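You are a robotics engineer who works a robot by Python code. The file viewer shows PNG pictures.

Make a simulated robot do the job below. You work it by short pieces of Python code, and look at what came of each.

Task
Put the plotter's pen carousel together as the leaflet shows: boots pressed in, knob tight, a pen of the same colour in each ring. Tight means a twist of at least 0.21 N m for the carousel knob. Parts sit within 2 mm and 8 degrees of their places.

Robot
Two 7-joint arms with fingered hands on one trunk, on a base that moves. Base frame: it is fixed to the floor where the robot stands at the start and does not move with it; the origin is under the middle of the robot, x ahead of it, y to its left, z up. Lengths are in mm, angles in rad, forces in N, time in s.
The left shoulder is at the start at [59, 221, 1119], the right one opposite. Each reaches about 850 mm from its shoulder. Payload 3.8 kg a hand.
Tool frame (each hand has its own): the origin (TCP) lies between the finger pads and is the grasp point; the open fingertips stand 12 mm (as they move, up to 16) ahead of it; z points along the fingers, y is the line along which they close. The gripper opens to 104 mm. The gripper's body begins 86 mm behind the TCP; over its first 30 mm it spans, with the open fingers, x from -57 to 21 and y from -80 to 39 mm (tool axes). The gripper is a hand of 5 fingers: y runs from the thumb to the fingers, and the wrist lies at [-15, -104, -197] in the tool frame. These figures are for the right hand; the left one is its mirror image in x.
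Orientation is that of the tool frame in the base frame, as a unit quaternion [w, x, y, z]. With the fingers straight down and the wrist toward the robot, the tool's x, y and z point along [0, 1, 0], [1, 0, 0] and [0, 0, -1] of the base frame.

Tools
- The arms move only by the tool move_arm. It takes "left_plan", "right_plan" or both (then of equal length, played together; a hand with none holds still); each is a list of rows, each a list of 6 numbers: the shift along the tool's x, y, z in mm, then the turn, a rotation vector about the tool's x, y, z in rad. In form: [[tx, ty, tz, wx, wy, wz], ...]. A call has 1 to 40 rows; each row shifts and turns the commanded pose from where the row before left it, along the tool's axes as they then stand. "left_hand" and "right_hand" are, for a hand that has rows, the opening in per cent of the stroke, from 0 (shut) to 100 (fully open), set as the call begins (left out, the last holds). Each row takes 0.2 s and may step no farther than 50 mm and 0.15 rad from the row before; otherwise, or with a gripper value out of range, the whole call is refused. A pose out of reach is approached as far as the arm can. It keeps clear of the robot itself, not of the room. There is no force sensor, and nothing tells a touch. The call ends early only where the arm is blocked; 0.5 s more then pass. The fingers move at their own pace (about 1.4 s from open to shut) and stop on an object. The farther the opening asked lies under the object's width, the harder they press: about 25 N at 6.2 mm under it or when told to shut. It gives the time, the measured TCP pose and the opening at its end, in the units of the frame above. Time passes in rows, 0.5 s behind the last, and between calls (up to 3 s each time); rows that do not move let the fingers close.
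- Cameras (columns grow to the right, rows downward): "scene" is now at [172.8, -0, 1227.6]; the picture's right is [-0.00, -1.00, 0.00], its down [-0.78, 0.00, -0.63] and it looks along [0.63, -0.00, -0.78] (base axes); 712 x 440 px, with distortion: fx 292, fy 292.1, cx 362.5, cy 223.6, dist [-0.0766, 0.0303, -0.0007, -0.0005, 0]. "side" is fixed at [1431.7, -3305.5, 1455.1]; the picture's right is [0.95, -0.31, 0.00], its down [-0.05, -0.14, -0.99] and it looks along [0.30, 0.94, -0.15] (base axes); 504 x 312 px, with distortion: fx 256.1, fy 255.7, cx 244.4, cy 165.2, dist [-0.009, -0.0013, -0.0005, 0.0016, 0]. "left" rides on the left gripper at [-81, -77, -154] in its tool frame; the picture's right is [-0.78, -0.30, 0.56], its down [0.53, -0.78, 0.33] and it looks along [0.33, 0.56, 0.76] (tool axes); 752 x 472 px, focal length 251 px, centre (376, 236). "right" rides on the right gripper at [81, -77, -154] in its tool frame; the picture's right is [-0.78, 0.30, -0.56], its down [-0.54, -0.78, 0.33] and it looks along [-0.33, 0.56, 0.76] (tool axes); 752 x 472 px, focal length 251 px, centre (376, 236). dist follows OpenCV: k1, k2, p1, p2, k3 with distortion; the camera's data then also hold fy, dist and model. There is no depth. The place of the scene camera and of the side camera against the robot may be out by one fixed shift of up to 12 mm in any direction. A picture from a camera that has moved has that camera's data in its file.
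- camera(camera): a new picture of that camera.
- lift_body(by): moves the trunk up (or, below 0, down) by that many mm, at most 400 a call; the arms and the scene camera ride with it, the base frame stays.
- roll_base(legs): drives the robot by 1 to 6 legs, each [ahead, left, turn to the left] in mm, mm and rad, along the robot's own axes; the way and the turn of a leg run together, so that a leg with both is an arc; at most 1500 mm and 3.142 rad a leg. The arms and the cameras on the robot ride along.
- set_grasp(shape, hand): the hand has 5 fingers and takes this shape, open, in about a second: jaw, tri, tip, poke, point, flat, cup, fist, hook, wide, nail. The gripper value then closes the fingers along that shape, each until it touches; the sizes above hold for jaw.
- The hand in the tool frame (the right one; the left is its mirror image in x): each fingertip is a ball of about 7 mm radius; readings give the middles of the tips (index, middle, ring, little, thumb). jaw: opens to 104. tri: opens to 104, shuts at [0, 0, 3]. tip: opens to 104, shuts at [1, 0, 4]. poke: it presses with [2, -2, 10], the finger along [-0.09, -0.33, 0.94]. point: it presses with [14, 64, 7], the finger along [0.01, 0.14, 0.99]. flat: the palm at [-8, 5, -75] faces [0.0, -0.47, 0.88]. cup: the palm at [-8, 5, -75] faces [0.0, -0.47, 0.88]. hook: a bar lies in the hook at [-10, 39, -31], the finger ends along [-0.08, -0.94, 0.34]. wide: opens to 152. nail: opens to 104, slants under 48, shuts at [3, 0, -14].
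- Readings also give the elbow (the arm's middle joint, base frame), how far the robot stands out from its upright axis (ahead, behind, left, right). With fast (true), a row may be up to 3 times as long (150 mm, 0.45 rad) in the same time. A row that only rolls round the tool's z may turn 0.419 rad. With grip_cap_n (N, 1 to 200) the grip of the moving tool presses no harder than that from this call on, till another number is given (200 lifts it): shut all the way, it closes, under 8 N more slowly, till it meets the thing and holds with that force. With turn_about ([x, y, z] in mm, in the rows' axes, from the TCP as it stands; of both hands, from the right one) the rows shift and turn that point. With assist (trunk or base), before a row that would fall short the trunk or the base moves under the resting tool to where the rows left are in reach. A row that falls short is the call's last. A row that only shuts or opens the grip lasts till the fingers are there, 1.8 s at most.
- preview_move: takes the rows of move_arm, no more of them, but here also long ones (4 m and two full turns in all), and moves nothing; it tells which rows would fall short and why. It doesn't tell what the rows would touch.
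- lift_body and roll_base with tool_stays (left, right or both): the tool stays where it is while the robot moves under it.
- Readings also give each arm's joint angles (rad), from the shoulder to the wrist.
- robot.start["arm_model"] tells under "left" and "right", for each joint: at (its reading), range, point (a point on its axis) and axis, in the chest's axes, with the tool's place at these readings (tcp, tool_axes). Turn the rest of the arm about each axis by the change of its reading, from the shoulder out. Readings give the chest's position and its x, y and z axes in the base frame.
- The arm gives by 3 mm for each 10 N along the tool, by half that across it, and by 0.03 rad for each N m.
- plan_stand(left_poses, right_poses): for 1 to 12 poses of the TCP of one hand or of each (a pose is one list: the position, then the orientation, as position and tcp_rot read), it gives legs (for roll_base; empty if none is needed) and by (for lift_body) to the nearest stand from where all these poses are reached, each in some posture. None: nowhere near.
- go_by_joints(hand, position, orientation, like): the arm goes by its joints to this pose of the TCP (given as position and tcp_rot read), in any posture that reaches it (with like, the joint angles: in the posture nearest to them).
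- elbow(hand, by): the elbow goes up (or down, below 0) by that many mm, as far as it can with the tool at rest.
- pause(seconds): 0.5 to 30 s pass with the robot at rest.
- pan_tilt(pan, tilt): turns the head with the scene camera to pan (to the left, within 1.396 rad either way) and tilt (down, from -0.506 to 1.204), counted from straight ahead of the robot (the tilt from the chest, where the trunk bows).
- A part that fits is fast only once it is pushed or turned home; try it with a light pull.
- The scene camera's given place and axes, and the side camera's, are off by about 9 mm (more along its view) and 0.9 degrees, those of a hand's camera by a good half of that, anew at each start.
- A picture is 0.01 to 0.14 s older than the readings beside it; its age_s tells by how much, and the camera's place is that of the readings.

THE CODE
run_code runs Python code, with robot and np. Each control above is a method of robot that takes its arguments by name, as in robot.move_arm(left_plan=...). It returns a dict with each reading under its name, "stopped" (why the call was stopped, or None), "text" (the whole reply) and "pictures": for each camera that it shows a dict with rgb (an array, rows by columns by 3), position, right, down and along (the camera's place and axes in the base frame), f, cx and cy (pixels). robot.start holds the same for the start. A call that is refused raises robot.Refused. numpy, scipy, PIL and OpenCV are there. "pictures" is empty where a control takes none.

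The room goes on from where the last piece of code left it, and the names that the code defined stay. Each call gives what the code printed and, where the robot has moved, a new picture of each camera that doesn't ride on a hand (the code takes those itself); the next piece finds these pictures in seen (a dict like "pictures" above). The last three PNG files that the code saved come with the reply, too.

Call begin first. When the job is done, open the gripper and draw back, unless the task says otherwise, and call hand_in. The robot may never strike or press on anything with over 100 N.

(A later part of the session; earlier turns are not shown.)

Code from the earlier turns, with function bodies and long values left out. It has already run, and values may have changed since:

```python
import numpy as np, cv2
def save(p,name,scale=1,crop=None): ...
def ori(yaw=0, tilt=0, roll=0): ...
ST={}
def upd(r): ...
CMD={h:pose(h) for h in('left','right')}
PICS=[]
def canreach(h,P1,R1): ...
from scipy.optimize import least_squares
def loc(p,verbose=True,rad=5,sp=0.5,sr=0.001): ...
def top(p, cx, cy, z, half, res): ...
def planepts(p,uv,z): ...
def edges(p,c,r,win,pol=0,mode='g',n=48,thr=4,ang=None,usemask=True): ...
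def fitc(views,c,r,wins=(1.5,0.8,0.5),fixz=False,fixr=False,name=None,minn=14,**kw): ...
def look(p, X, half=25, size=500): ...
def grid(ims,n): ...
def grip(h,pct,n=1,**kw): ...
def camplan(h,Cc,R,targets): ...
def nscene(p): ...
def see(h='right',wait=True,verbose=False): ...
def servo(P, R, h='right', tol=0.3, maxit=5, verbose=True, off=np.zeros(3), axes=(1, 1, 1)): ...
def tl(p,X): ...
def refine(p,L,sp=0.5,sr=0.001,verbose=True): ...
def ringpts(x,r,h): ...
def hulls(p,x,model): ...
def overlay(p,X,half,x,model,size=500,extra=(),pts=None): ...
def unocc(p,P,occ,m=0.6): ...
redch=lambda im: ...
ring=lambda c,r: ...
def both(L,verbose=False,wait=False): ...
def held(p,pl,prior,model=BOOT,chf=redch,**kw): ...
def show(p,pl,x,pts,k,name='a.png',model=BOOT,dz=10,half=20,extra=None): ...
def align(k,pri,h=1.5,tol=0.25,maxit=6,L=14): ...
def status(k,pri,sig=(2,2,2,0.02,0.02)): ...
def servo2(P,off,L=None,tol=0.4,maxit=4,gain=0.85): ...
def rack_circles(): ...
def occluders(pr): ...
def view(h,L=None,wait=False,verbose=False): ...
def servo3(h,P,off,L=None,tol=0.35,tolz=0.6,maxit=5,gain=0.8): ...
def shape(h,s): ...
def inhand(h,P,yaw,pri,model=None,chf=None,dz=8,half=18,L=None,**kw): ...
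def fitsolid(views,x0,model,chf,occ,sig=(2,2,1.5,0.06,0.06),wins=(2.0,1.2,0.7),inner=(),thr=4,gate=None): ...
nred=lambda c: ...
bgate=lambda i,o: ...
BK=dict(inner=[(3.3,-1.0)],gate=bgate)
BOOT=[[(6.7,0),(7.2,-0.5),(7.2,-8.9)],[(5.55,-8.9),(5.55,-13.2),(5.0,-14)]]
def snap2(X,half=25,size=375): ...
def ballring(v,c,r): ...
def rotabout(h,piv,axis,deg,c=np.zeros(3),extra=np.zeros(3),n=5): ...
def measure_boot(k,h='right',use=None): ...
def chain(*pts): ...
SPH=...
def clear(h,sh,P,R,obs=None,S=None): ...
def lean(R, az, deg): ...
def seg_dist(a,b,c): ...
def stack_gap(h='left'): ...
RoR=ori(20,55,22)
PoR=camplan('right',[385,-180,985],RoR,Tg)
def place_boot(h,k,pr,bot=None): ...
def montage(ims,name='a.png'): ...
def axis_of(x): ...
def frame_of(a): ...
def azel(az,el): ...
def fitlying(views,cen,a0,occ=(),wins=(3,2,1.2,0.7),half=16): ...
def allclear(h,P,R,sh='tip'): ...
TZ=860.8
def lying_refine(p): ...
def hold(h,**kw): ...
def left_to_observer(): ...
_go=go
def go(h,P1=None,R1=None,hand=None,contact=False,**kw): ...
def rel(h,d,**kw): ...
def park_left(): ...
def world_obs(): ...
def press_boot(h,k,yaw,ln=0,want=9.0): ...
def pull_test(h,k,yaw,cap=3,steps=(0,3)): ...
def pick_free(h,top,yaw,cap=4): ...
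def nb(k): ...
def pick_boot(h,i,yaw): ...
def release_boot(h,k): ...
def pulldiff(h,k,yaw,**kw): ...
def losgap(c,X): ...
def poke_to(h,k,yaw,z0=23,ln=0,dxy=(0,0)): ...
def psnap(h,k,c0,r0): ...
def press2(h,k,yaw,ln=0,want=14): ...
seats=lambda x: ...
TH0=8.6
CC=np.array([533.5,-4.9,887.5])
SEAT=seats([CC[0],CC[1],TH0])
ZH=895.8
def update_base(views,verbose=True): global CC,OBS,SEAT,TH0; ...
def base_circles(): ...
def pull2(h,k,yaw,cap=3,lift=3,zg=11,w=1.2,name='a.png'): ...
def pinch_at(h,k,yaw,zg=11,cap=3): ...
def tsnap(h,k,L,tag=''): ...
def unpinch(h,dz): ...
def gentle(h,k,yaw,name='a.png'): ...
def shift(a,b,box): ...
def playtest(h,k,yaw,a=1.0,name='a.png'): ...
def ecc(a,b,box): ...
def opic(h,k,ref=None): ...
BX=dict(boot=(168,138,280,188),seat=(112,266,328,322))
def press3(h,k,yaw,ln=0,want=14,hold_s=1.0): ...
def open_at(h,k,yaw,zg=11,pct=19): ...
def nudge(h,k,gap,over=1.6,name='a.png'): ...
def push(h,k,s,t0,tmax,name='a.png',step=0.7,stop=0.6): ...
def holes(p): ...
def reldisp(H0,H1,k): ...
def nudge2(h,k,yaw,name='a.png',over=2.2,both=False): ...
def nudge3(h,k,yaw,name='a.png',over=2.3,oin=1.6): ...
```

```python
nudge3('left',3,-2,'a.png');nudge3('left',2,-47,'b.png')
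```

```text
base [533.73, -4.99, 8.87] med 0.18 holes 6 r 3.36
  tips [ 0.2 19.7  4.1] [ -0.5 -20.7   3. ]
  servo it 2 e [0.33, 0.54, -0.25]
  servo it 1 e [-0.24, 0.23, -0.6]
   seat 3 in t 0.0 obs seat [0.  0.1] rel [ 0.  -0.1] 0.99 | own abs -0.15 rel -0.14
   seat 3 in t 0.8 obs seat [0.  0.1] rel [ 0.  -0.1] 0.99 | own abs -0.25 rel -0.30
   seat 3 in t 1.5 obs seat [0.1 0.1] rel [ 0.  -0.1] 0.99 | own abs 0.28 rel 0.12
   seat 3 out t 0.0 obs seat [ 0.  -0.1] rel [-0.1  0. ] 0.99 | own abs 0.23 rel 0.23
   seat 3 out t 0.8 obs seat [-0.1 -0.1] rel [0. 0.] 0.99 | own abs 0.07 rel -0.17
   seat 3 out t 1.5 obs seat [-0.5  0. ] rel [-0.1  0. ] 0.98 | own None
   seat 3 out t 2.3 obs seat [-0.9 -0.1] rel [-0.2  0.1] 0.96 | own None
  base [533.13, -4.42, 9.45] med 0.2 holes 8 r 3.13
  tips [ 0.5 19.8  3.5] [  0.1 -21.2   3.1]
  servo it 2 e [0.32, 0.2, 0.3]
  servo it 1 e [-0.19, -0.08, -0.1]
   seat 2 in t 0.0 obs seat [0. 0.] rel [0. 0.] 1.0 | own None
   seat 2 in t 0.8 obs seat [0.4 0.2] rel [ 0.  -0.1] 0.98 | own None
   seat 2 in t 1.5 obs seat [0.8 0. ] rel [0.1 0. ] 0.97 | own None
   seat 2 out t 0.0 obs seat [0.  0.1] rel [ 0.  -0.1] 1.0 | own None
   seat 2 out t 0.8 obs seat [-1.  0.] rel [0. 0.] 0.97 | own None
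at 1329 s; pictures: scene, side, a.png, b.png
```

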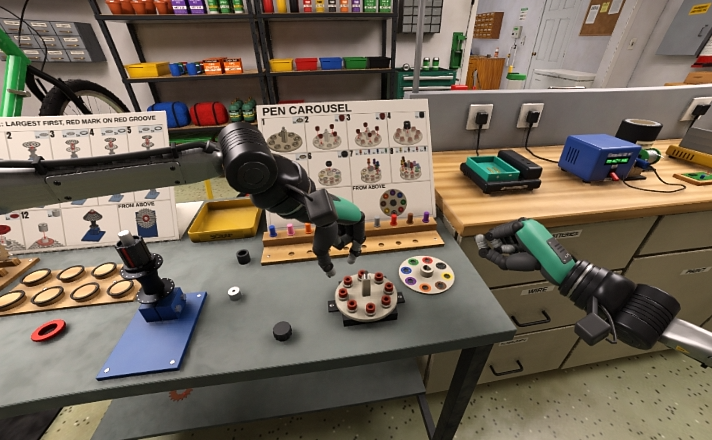

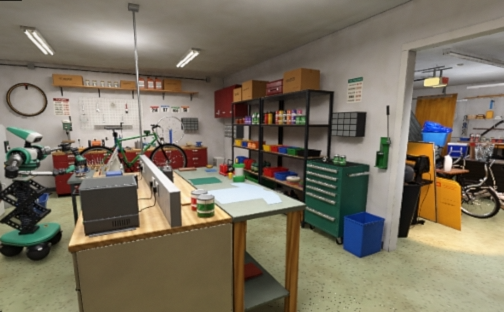

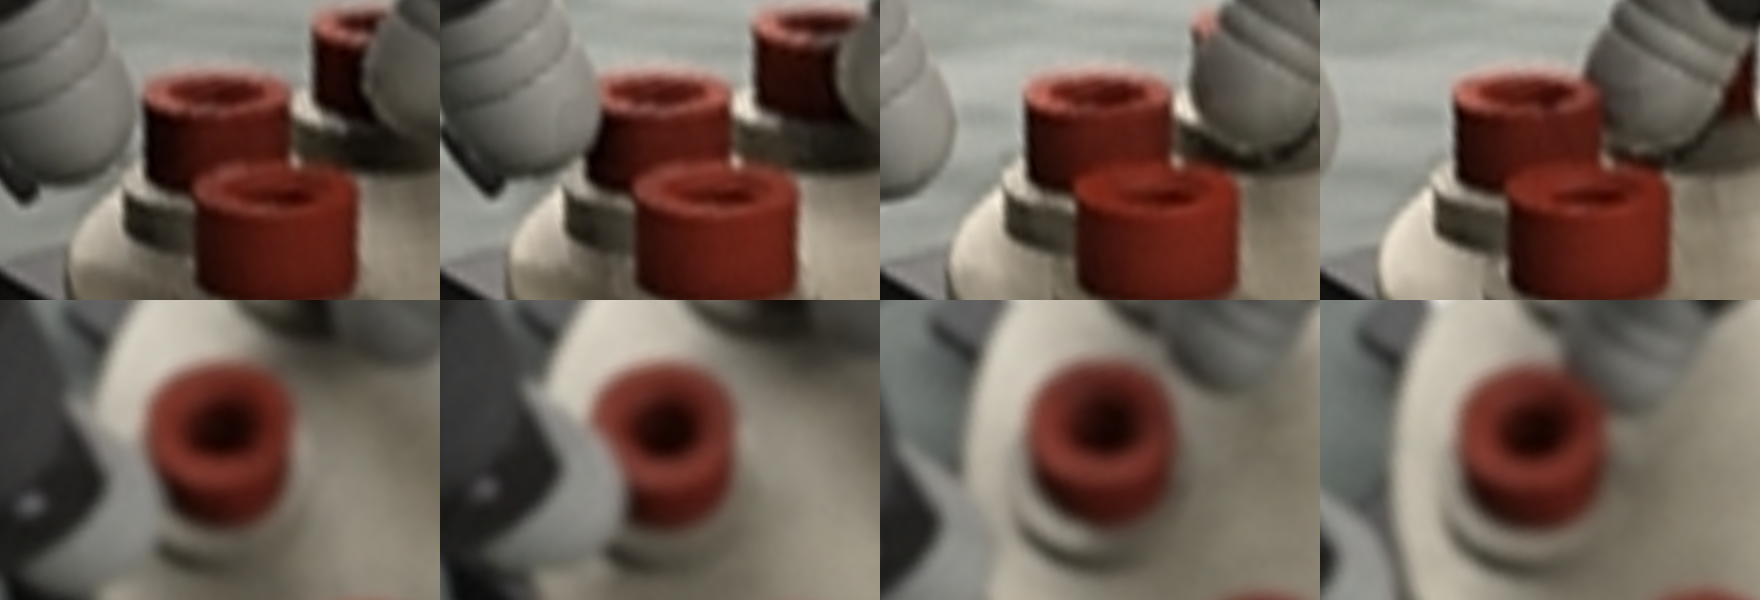

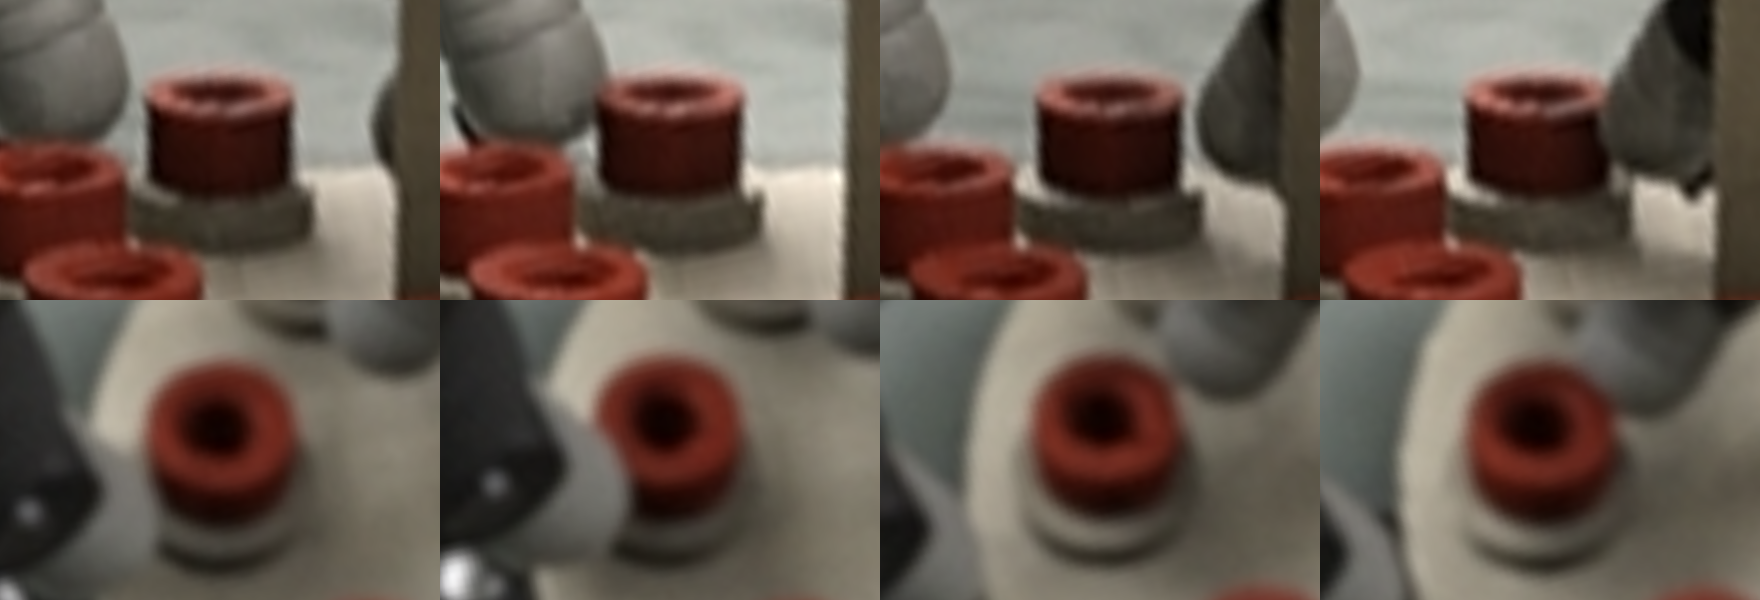

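```python
def nudge4(h,k,yaw,name='a.png',over=2.3,oin=1.6):
    gap=open_at(h,k,yaw,pct=25)
    R=CMD[h][1];P0=CMD[h][0].copy();s0=np.sign(R[:2,1]@(SEAT[k]-CC)[:2]);out=[];W=[];ref=None
    for s,ov in((-s0,oin),(s0,over),(-s0,oin)):
        ax=R[:2,1]*s
        _go(h,P0+R[:,1]*s*(gap-1.5),None,n=3,quiet=True);_go(h,P0+R[:,1]*s*(gap+ov),None,n=5,quiet=True)
        p=view(h);Wp=top(p,*SEAT[k,:2],890,22,0.1)
        _go(h,P0,None,n=3,quiet=True)
        p=view(h);W.append(top(p,*SEAT[k,:2],890,22,0.1));I,ref=opic(h,k,ref);out.append([Wp,W[-1],I])
    rel(h,[0,0,18],n=4,quiet=True);rel(h,[0,0,42],quiet=True)
    save(grid([o[j][40:400,40:400] for j in range(3) for o in out],3),name)
    return W
W4=nudge4('left',4,43,'a.png')
```

```text
  base [533.14, -4.41, 9.31] med 0.27 holes 8 r 3.1
  tips [ 0.5 19.8  3.5] [  0.1 -21.2   3.1]
  servo it 2 e [-0.49, 0.21, 0.07]
  servo it 2 e [-0.01, -0.08, -0.04]
at 1349 s; pictures: scene, side, a.png
```

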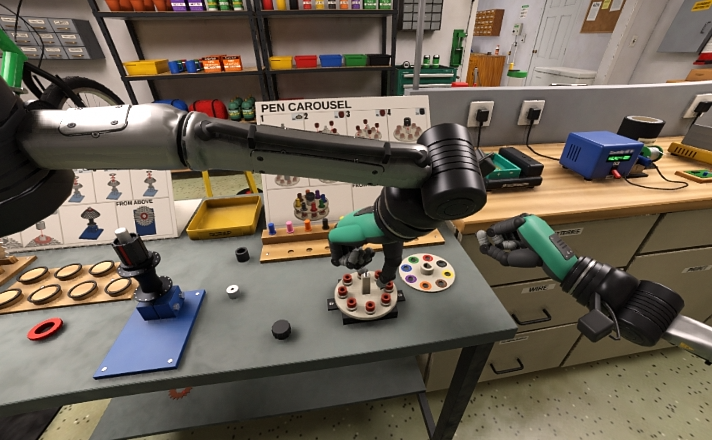

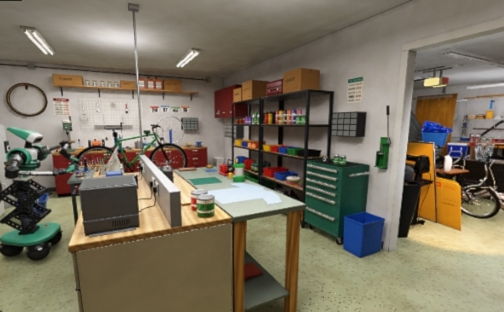

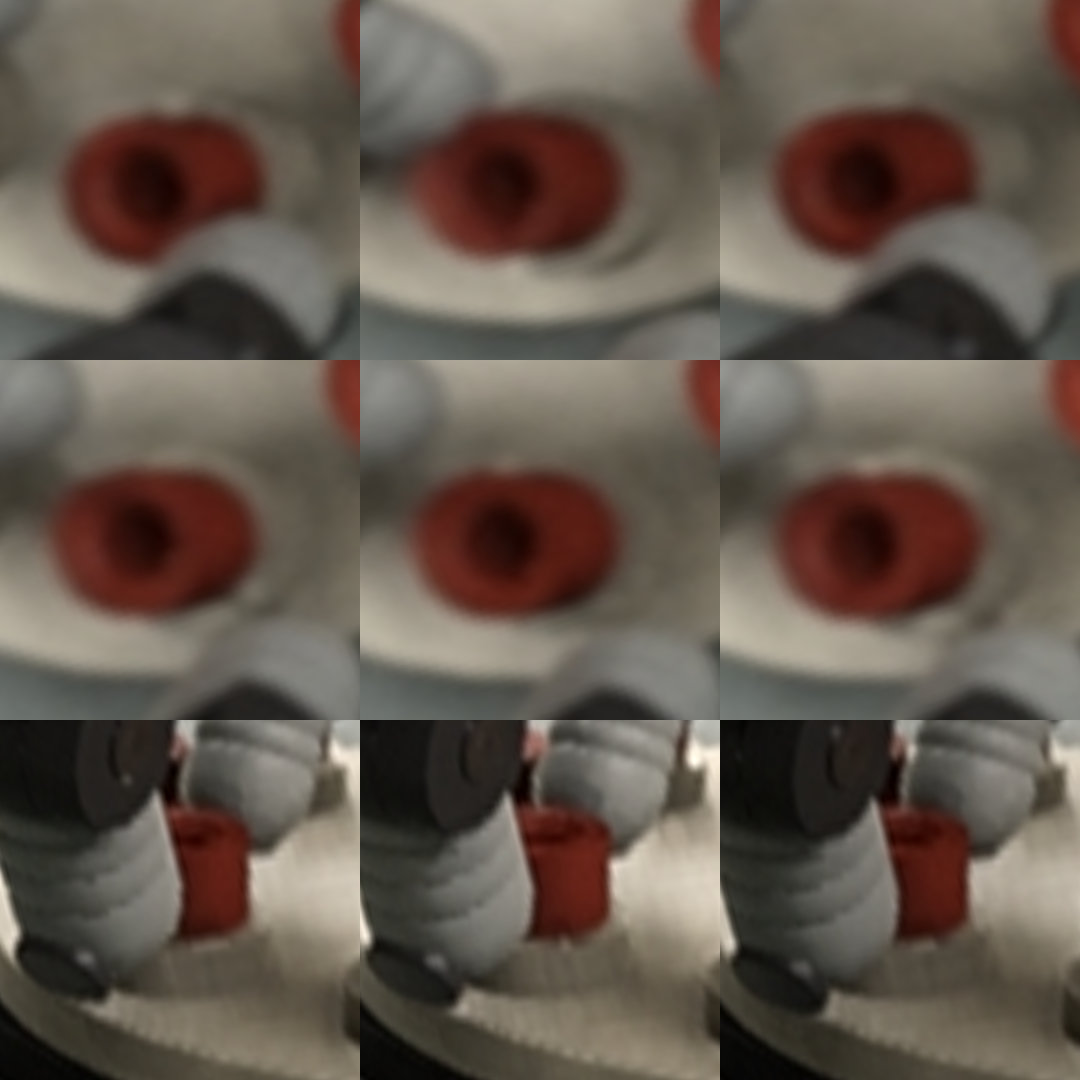

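```python
def basepose(p,skip=None):
    H=holes(p);x=np.array([CC[0],CC[1],TH0]);x0=x.copy()
    for win in(1.5,0.7):
        e=planepts(p,edges(p,[x[0],x[1],882.2],54,win,pol=-1,n=96,usemask=False,thr=5),882.2)[:,:2]
        f=lambda y:np.r_[np.linalg.norm(e-y[:2],axis=1)-54,np.ravel([(seats(y)[j,:2]-H[j])*1.5 for j in H if j!=skip]),0.1*(y[2]-x0[2])]
        x=least_squares(f,x,loss='cauchy',f_scale=0.3).x
    return x,H
def evalpush(k,yaw,PP):
    ax=np.array([np.cos(np.radians(yaw)),np.sin(np.radians(yaw))])
    for p in PP:
        p=loc(p,verbose=False);x,H=basepose(p,k);s=seats(x)[k]
        xs,pts,med=fitsolid([p],np.r_[s+[0,0,9.2],0,0],[BOOT[0]],redch,occluders(p),sig=(1.5,1.5,0.05,0.01,0.01),**BK)
        print('hand %.2f seat %.2f'%((p['Pt']-SEAT[k])[:2]@ax,(s-SEAT[k])[:2]@ax),'boot-seat %.2f'%((xs[:2]-s[:2])@ax),'hole-seat',None if k not in H else round((H[k]-s[:2])@ax,2),len(H))
PP=[p for p in PICS[-9:] if p['cam']=='left'];evalpush(4,43,PP)
```

```text
hand 6.98 seat -0.90 boot-seat 0.31 hole-seat 0.3 6
hand 0.45 seat 0.46 boot-seat 0.19 hole-seat -0.1 7
hand -7.38 seat -0.12 boot-seat 0.14 hole-seat -0.36 6
hand 0.21 seat 0.49 boot-seat -0.16 hole-seat -0.53 7
hand 7.39 seat 0.55 boot-seat -0.10 hole-seat -0.23 6
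hand -0.07 seat 0.04 boot-seat -0.02 hole-seat -0.47 7
at 1349 s; pictures: none, as the robot has not moved
```

```python
W4=nudge4('left',4,43,'a.png',over=3.3,oin=2.6)
PP=[p for p in PICS[-9:] if p['cam']=='left'];evalpush(4,43,PP)
PO=[p for p in PICS[-9:] if p['cam']=='right'];ref=loc(PO[0],verbose=False);IM=[]
for p in PO:
    q=dict(ref);q['rgb']=p['rgb'];IM.append(look(q,[*CC[:2],888],60,1200))
df=lambda a,b:np.clip(np.abs(a.astype(int)-b)*4,0,255).astype(np.uint8)
save(grid([cv2.resize(i,(550,550)) for i in(IM[0],df(IM[0],IM[1]),df(IM[1],IM[2]))],3),'b.png')
```

```text
base [533.28, -4.23, 9.05] med 0.17 holes 8 r 3.31
  tips [-1.1 19.8  4. ] [ -0.1 -20.7   2.8]
  servo it 1 e [-0.08, 0.36, 0.14]
  servo it 2 e [0.38, 0.27, 0.43]
hand 8.46 seat 0.11 boot-seat 0.17 hole-seat 0.27 7
hand -0.50 seat 0.34 boot-seat 0.14 hole-seat -0.21 6
hand -8.76 seat -0.65 boot-seat 0.09 hole-seat -0.32 6
hand -1.22 seat -1.08 boot-seat 0.10 hole-seat -0.21 5
hand 7.89 seat 0.56 boot-seat -0.03 hole-seat -0.16 6
hand -0.38 seat -0.29 boot-seat -0.30 hole-seat -0.64 6
at 1365 s; pictures: scene, side, a.png, b.png
```

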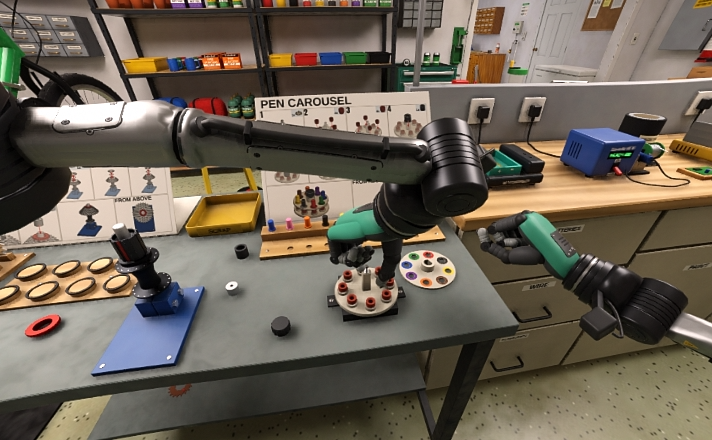

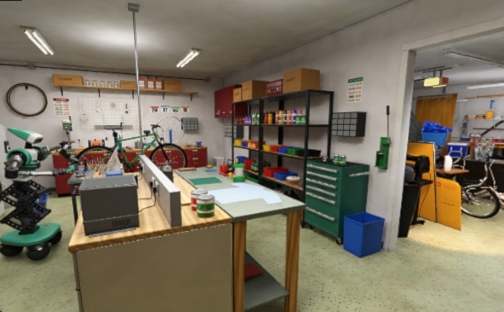

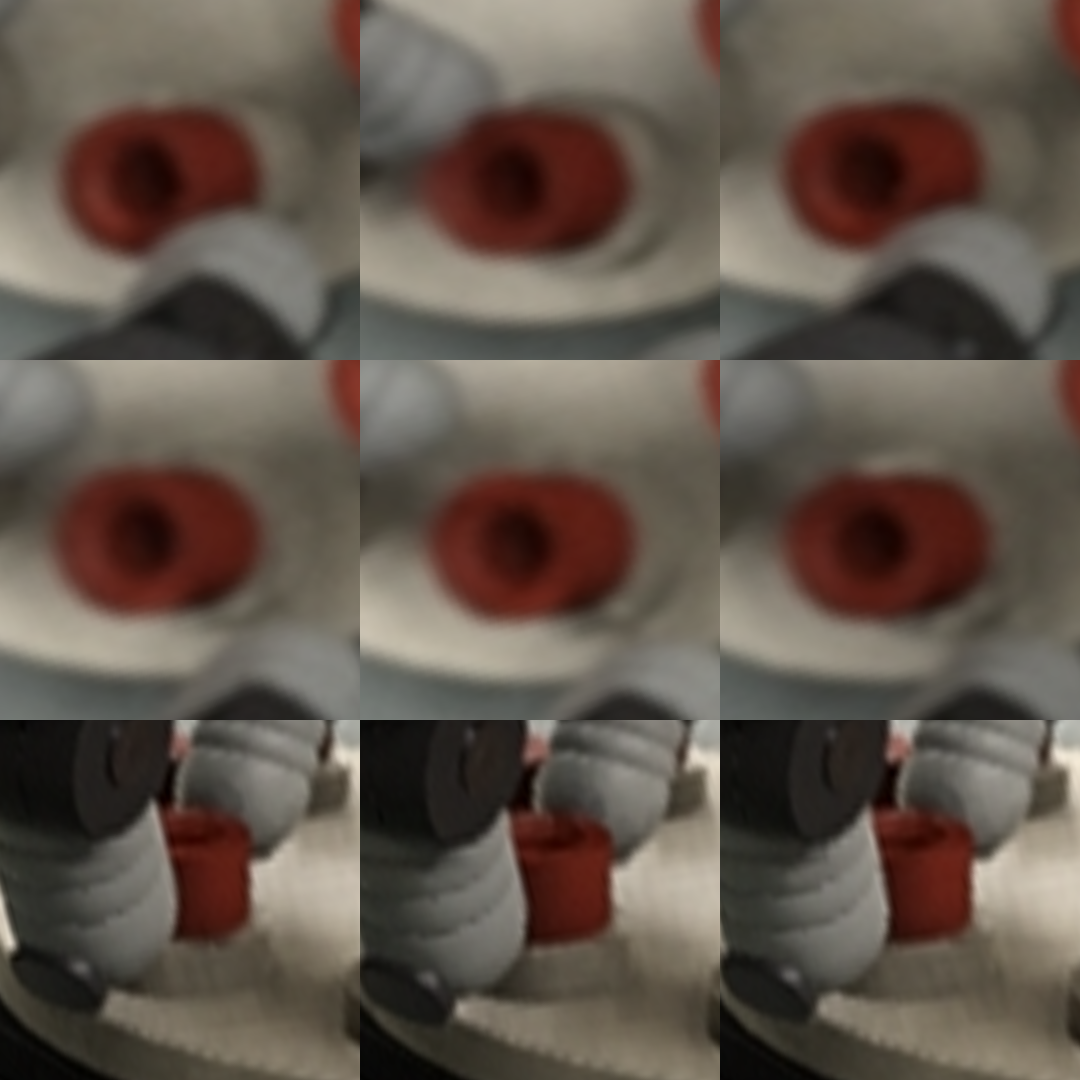

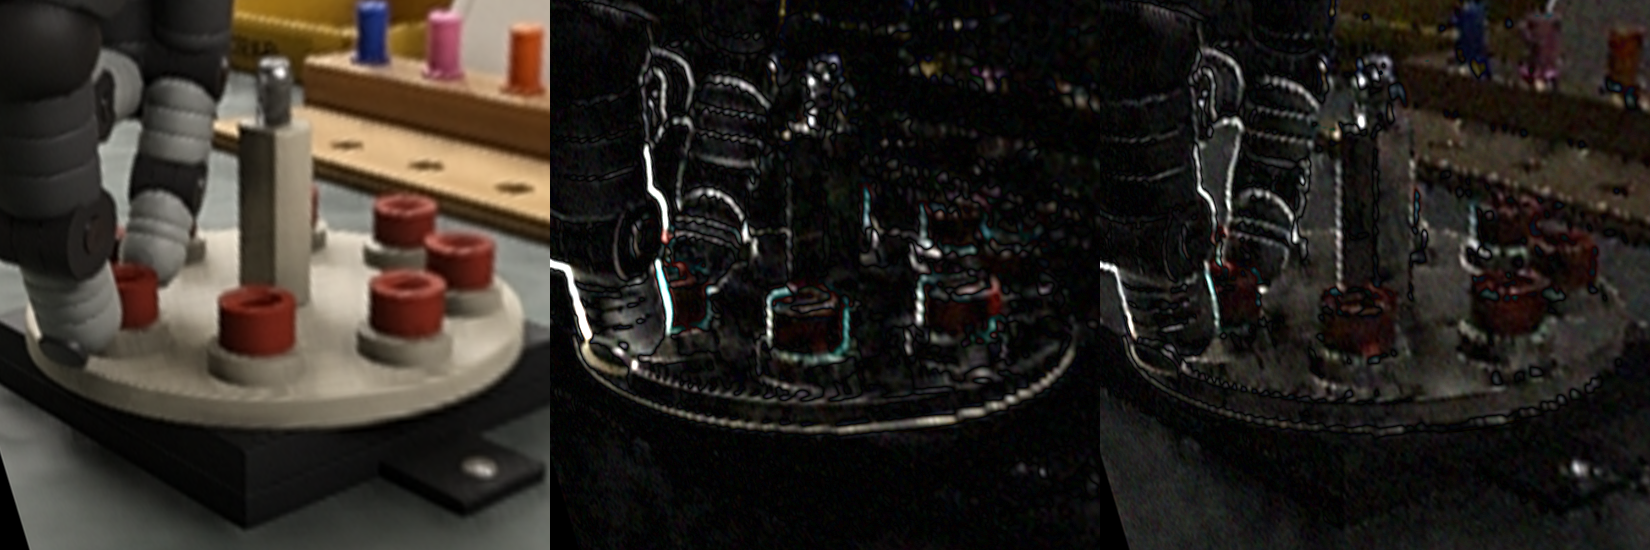

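```python
W4=nudge4('left',1,18,'a.png',over=2.8,oin=1.8)
PP=[p for p in PICS[-9:] if p['cam']=='left'];evalpush(1,18,PP)
PO=[p for p in PICS[-9:] if p['cam']=='right'];ref=loc(PO[0],verbose=False);IM=[]
for p in PO:
    q=dict(ref);q['rgb']=p['rgb'];IM.append(look(q,[*CC[:2],888],60,1200))
save(grid([cv2.resize(i,(550,550)) for i in(IM[0],df(IM[0],IM[1]),df(IM[1],IM[2]))],3),'b.png')
```

```text
base [533.48, -4.61, 9.04] med 0.19 holes 8 r 3.29
  tips [-0.5 20.   3.9] [  0.  -21.    2.3]
  servo it 2 e [-0.23, -0.05, 0.33]
  servo it 2 e [0.04, 0.13, -0.25]
hand -7.74 seat -1.01 boot-seat 0.47 hole-seat 0.1 4
hand -0.46 seat -0.66 boot-seat 0.25 hole-seat None 6
hand 9.05 seat 0.26 boot-seat 0.19 hole-seat 0.3 6
hand 0.54 seat 0.07 boot-seat 0.28 hole-seat 0.07 6
hand -7.15 seat -0.71 boot-seat 0.36 hole-seat -0.02 6
hand 0.50 seat -0.67 boot-seat 0.24 hole-seat -0.31 6
at 1382 s; pictures: scene, side, a.png, b.png
```

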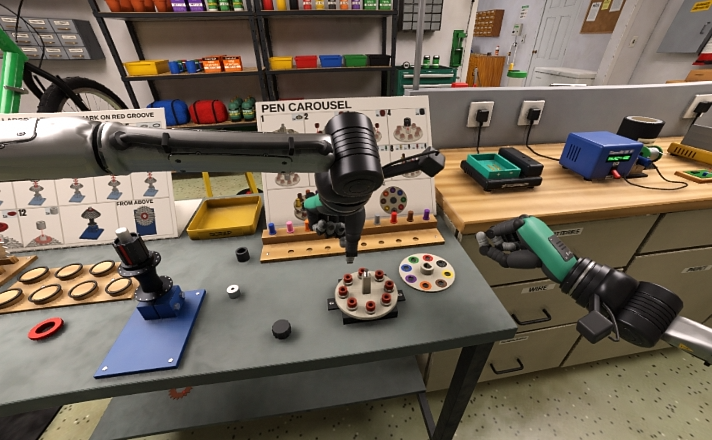

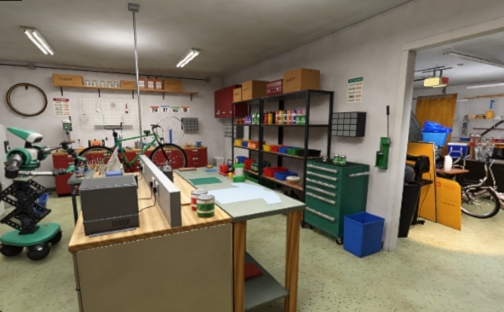

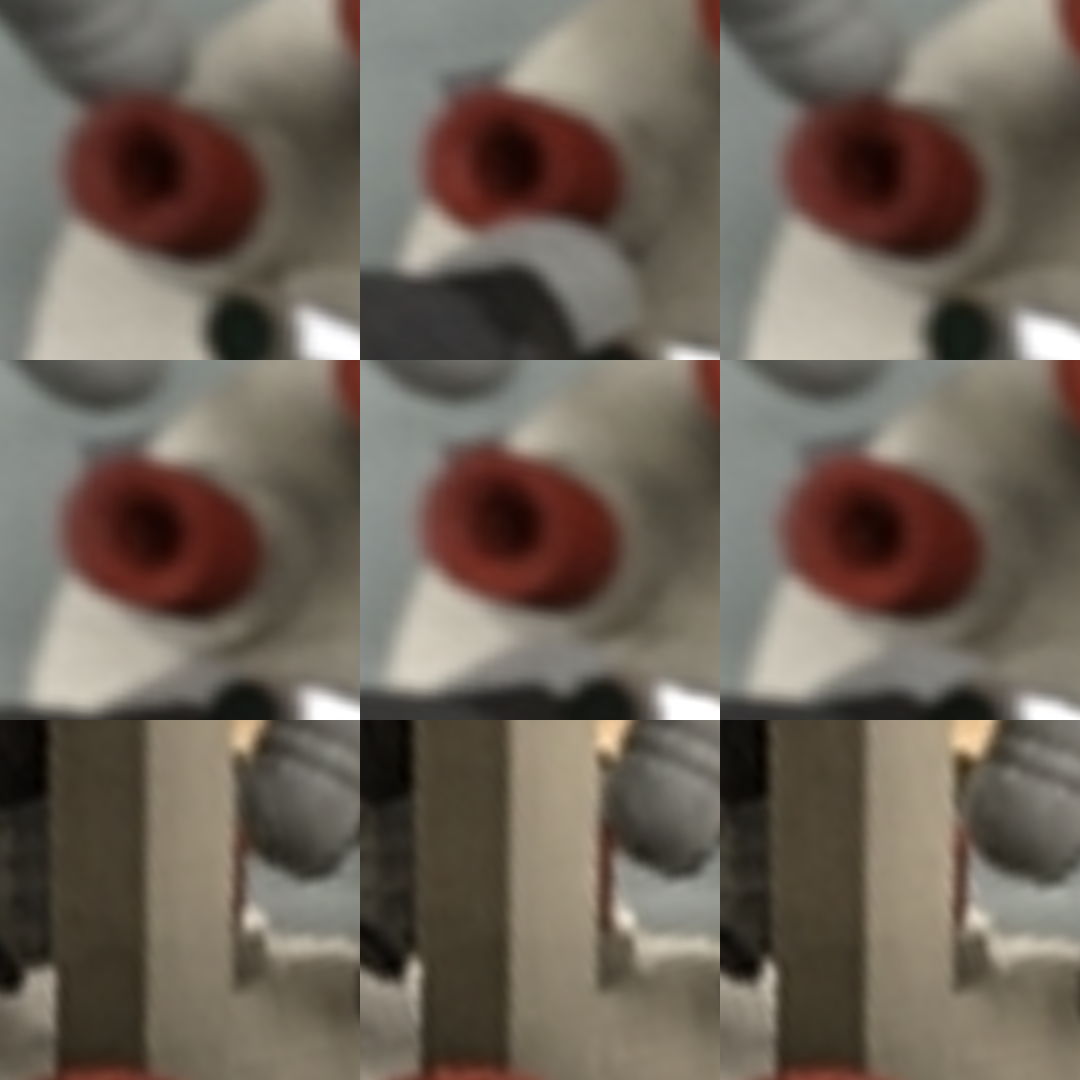

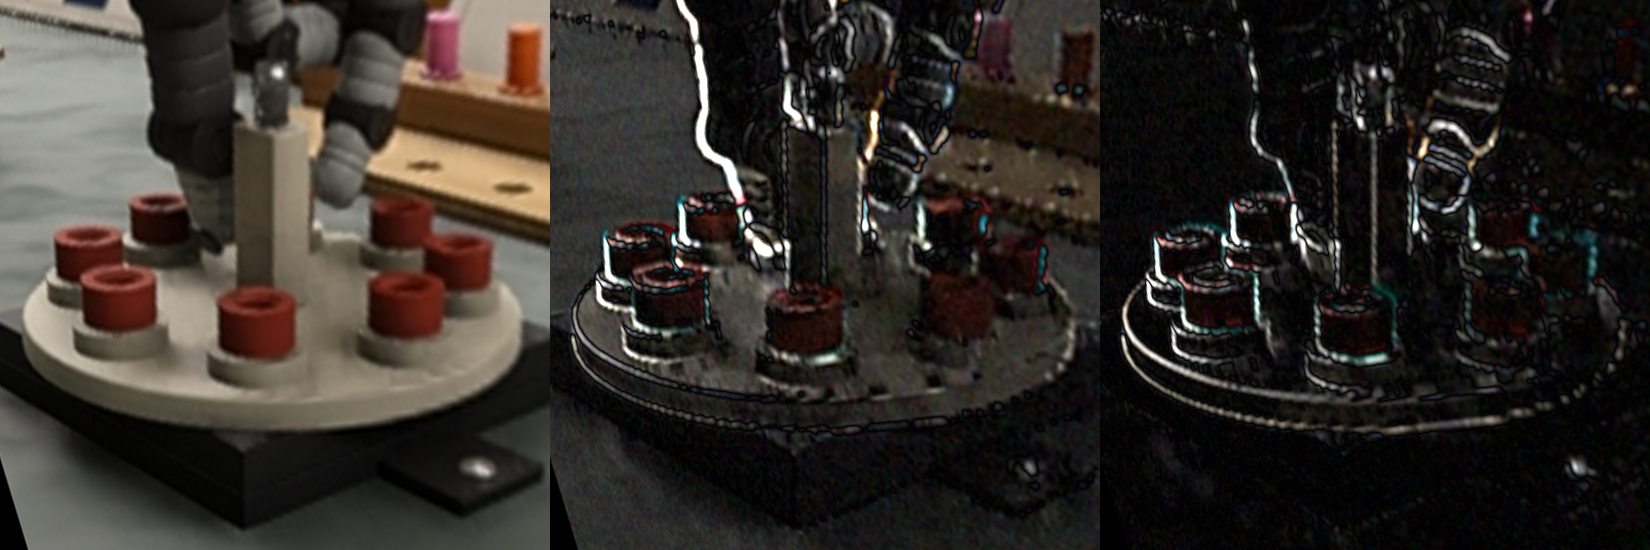

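```python
rel('left',[0,40,100],quiet=True);hold('left',grip_cap_n=200);shape('left','fist')
left_to_observer()
rel('right',[0,0,110],quiet=True);go('right',[540,-110,1060],ori(5,25),quiet=True)
print(ST['right_elbow'],ST['right_joint angles'])
upd(robot.elbow(hand='right',by=120));print(ST['right_elbow'],ST['right_joint angles'])
shape('right','tip');go('right',SEAT[5]+[0,-10,100],ori(18,0),quiet=True);print(ST['right_joint angles'])
nudge3('right',5,18,'a.png')
```

```text
observer 168 155 [178.9, 487.0, 1075.7]
[265.9, -411.7, 1036.7] [1.262, 0.778, -0.819, 2.251, -2.597, 1.56, -2.169]
[245.1, -441.7, 1153.1] [1.885, 0.969, -1.477, 2.251, -2.4, 1.312, -1.847]
[1.843, 0.744, -1.503, 2.014, -1.979, 1.299, -2.128]
  base [533.05, -4.85, 9.03] med 0.14 holes 8 r 3.36
  tips [ 1.3 10.7  2.1] [  0.5 -13.2   1.4]
Traceback (most recent call last):
  File "code155", line 7, in <module>
    nudge3('right',5,18,'a.png')
    ~~~~~~^^^^^^^^^^^^^^^^^^^^^^
  File "code149", line 2, in nudge3
    gap=open_at(h,k,yaw,pct=25)
  File "code145", line 10, in open_at
    ft=np.array(ST[h+'_fingertips']);print('  tips',ft[0],ft[4]);gap=(ft[0][1]-ft[4][1]-14-14.4)/2;assert gap>1.2
                                                                                                          ^^^^^^^
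AssertionError
at 1401 s; pictures: scene, side
```

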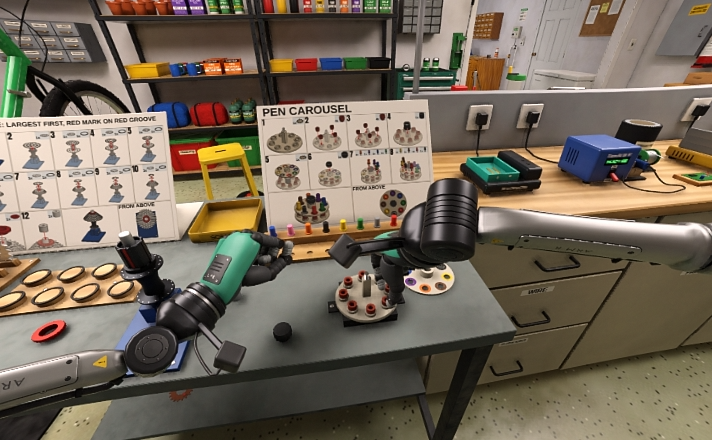

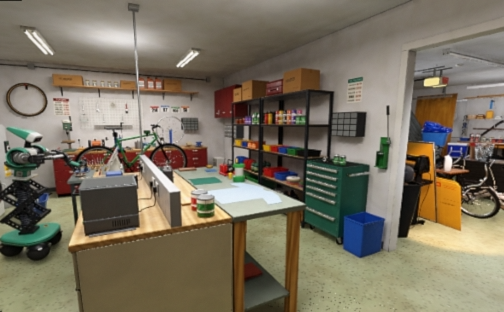

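```python
upd(robot.pause(seconds=1.0));print(ST['right_fingertips'][0],ST['right_fingertips'][4])
nudge3('right',5,18,'a.png')
```

```text
[0.1, 21.1, 3.4] [0.0, -21.7, 2.4]
  base [533.19, -4.84, 9.06] med 0.15 holes 8 r 3.4
  tips [ 0.1 21.1  3.4] [  0.  -21.7   2.4]
  servo it 1 e [0.13, 0.09, -0.65]
  servo it 3 e [-0.18, -0.31, 0.68]
   seat 5 in t 0.0 obs seat [-0.6 -0.1] rel [-0.3  0. ] 0.93 | own abs 0.62 rel 0.09
   seat 5 out t 0.0 obs seat [0.  0.1] rel [0.1 0. ] 0.99 | own abs 0.13 rel 0.16
   seat 5 out t 0.8 obs seat [0.7 0.2] rel [0.1 0. ] 0.99 | own abs 0.84 rel -0.10
at 1415 s; pictures: scene, side, a.png
```

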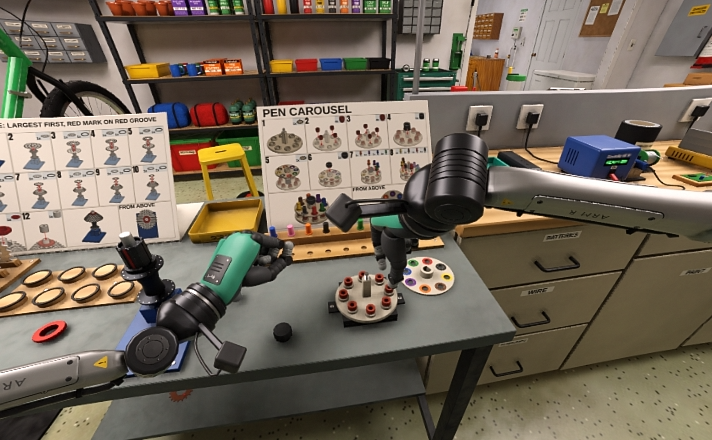

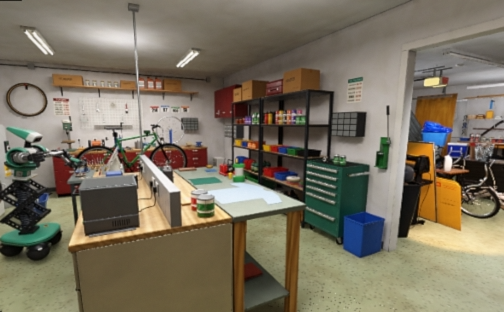

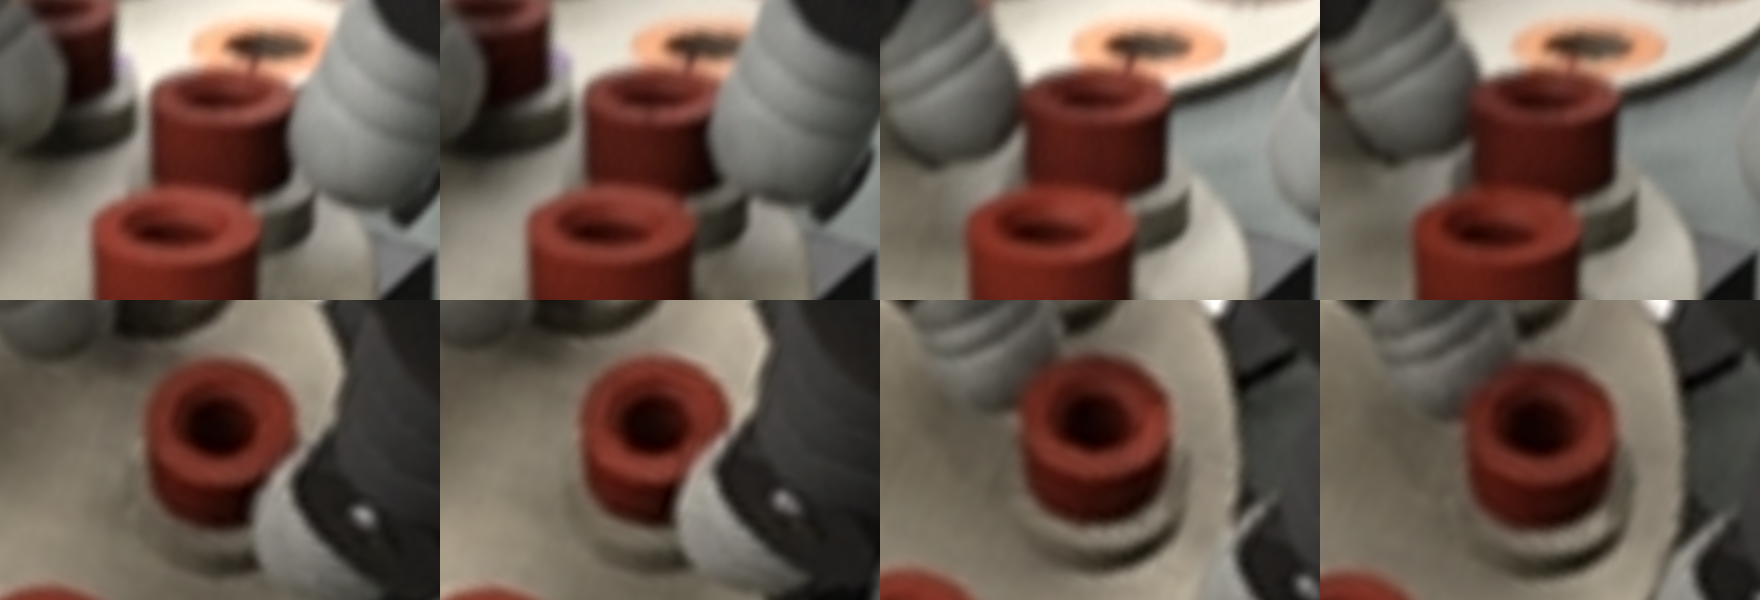

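```python
rel('right',[0,-70,80],quiet=True);hold('right',grip_cap_n=200);shape('right','fist')
go('right',PoR+[0,-20,85],RoR,quiet=True);go('right',PoR+[0,-20,0],RoR,step=22,quiet=True)
rel('left',[-10,0,150],quiet=True);go('left',[600,160,1090],ori(20,25),quiet=True)
upd(robot.elbow(hand='left',by=120));print(ST['left_elbow'],ST['left_joint angles'],stack_gap())
shape('left','tip')
SP=np.array([649,252,883.])
for y in(30,45,60): print(y,canreach('left',SP+[0,0,-5],ori(y,0)),allclear('left',SP+[0,0,30],ori(y,0)))
go('left',SP+[0,0,130],ori(45,0),hand=40,quiet=True);print(ST['left_elbow'],stack_gap())
go('left',SP+[0,0,60],quiet=True,step=20);print(ST['left_elbow'],stack_gap())
p1=view('left',wait=True);pr_=view('right')
save(grid([look(p1,SP-[0,0,10],30,500),look(pr_,SP-[0,0,10],30,500),top(p1,649,252,883,25,0.1)],3),'a.png');save(p1['rgb'],'b.png')
```

```text
[228.7, 355.3, 1321.9] [2.663, 0.546, -2.321, 1.943, 1.091, -1.187, 1.782] 289
30 True (np.float64(34.3), np.float64(54.7))
45 True (np.float64(34.3), np.float64(54.7))
60 True (np.float64(34.3), np.float64(54.7))
[288.6, 359.5, 1238.7] 202
[298.5, 360.1, 1217.7] 156
at 1430 s; pictures: scene, side, a.png, b.png
```

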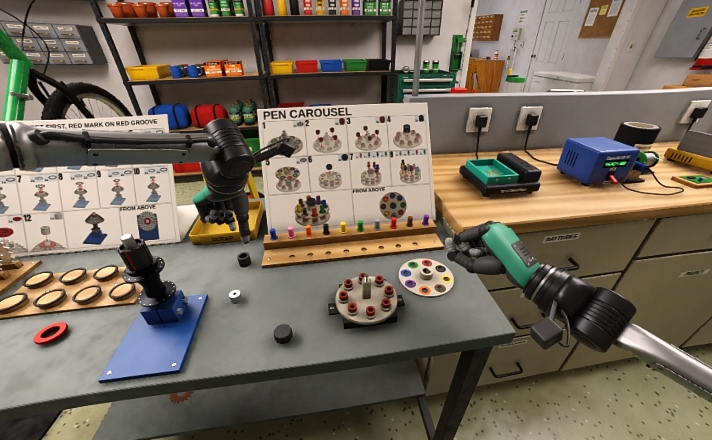

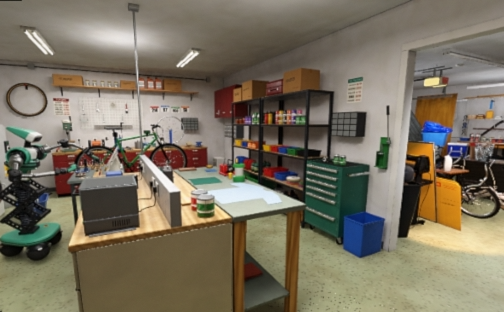

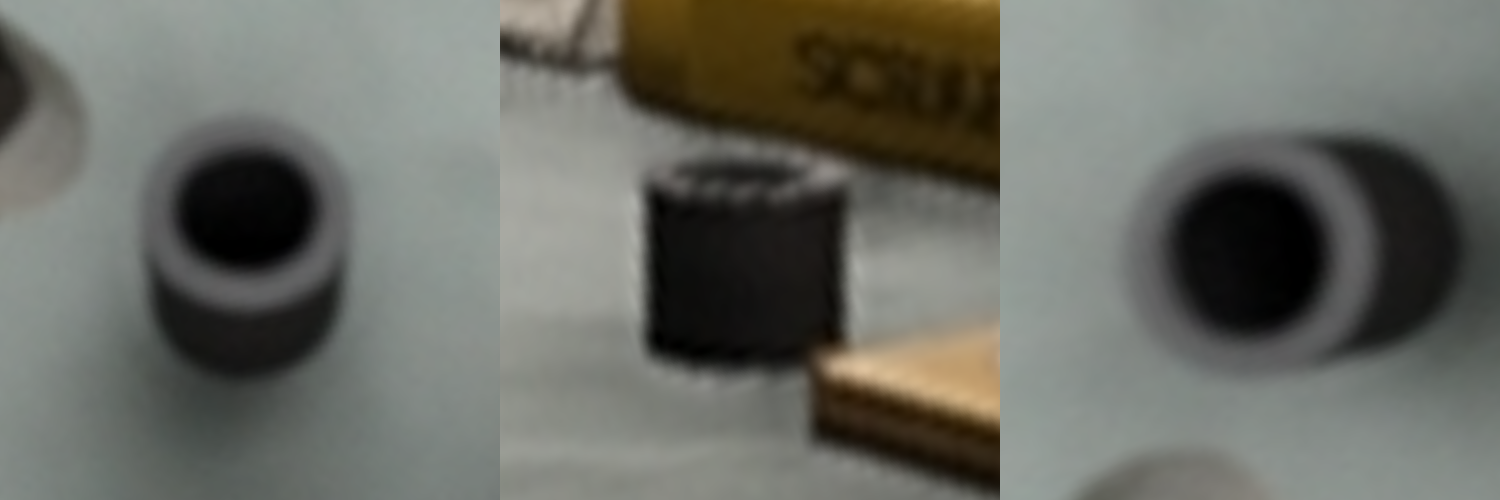

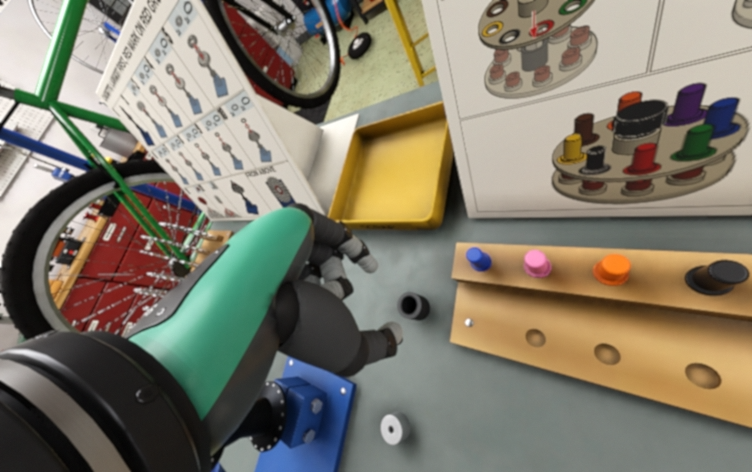

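```python
ci=fitc([p1],SP,8.4,pol=1,mode='g',fixz=True,name='inner',usemask=False)
co=fitc([p1],SP,12.5,pol=0,mode='g',fixz=True,name='outer',usemask=False)
grayneg=lambda im:-im.mean(-1)
for H in(21,22,23):
    SPM=[[(12.4,0),(12.4,-H)]]
    x,pts,med=fitsolid([p1,pr_],np.r_[ci[:2],TZ+H,0,0],SPM,grayneg,occluders(p1),sig=(2,2,0.05,0.001,0.001),inner=[(8.4,-0.3)],thr=3)
    print(H,x[:3].round(2),med)
save(grid([overlay(v,SP-[0,0,10],22,x,SPM,500,(),e) for v,e in zip([p1,pr_],pts)],2),'a.png')
shape('left','tri')
for o in(45,35,25):
    grip('left',o);upd(robot.pause(seconds=1.0));print(o,ST['left_opening'],ST['left_fingertips'])
p2=view('left');pr2=view('right')
save(grid([look(p2,p2['Pt']+[0,0,15],60,600),look(pr2,p2['Pt']+[0,0,15],60,600)],2),'b.png')
print(SPH['tip'])
```

```text
inner [648.6, 252.29, 883.0, 8.21] views 1 n 50 med 0.11
outer [648.47, 251.93, 883.0, 12.6] views 1 n 49 med 0.14
21 [648.5 253.  881.8] 0.16039096285758292
22 [648.5 252.7 882.8] 0.26637211447098375
23 [648.5 252.3 883.8] 0.3220900484704292
45 45.8 [[-8.9, 30.0, 4.3], [8.9, 30.4, 4.2], [24.2, -7.4, -55.5], [36.5, -8.8, -61.6], [-0.2, -30.8, 3.3]]
35 37.1 [[-8.1, 25.0, 4.0], [9.1, 26.1, 3.5], [25.0, -6.6, -55.1], [35.9, -7.8, -62.1], [0.2, -25.9, 2.9]]
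25 25.2 [[-8.5, 19.7, 4.0], [8.4, 20.1, 4.2], [25.0, -6.6, -55.1], [37.2, -7.9, -62.4], [-0.6, -20.4, 3.5]]
[[  1.   25.  -10.    7.5]
 [  1.2  27.2 -16.5   7.8]
 [  1.5  29.5 -23.    8. ]
 [  1.8  31.8 -29.5   8.2]
 [  2.   34.  -36.    8.5]
 [  2.   34.  -36.    8.5]
 [  3.5  34.2 -48.2   8.9]
 [  5.   34.5 -60.5   9.2]
 [  6.5  34.8 -72.8   9.6]
 [  8.   35.  -85.   10. ]
 [  0.  -28.  -18.   10. ]
 [  0.  -30.2 -25.5  10.8]
 [  0.  -32.5 -33.   11.5]
 [  0.  -34.8 -40.5  12.2]
 [  0.  -37.  -48.   13. ]
 [  0.  -37.  -48.   13. ]
 [  0.  -40.2 -58.5  14.8]
 [  0.  -43.5 -69.   16.5]
 [  0.  -46.8 -79.5  18.2]
 [  0.  -50.  -90.   20. ]
 [ -9.   -4.  -47.    7. ]
 [ -9.2  -2.2 -43.    7.1]
 [ -9.5  -0.5 -39.    7.2]
 [ -9.8   1.2 -35.    7.4]
 [-10.    3.  -31.    7.5]
 [-10.    3.  -31.    7.5]
 [-10.2  10.2 -31.2   7.6]
 [-10.5  17.5 -31.5   7.8]
 [-10.8  24.8 -31.8   7.9]
 [-11.   32.  -32.    8. ]
 [-25.   -7.  -55.    7. ]
 [-25.5  -5.  -50.8   7.1]
 [-26.   -3.  -46.5   7.2]
 [-26.5  -1.  -42.2   7.4]
 [-27.    1.  -38.    7.5]
 [-27.    1.  -38.    7.5]
 [-27.5   8.2 -38.    7.6]
 [-28.   15.5 -38.    7.8]
 [-28.5  22.8 -38.    7.9]
 [-29.   30.  -38.    8. ]
 [-40.    0.  -47.    7. ]
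 [-40.8   6.  -47.    7.2]
 [-41.5  12.  -47.    7.5]
 [-42.2  18.  -47.    7.8]
 [-43.   24.  -47.    8. ]]
at 1438 s; pictures: scene, side, a.png, b.png
```

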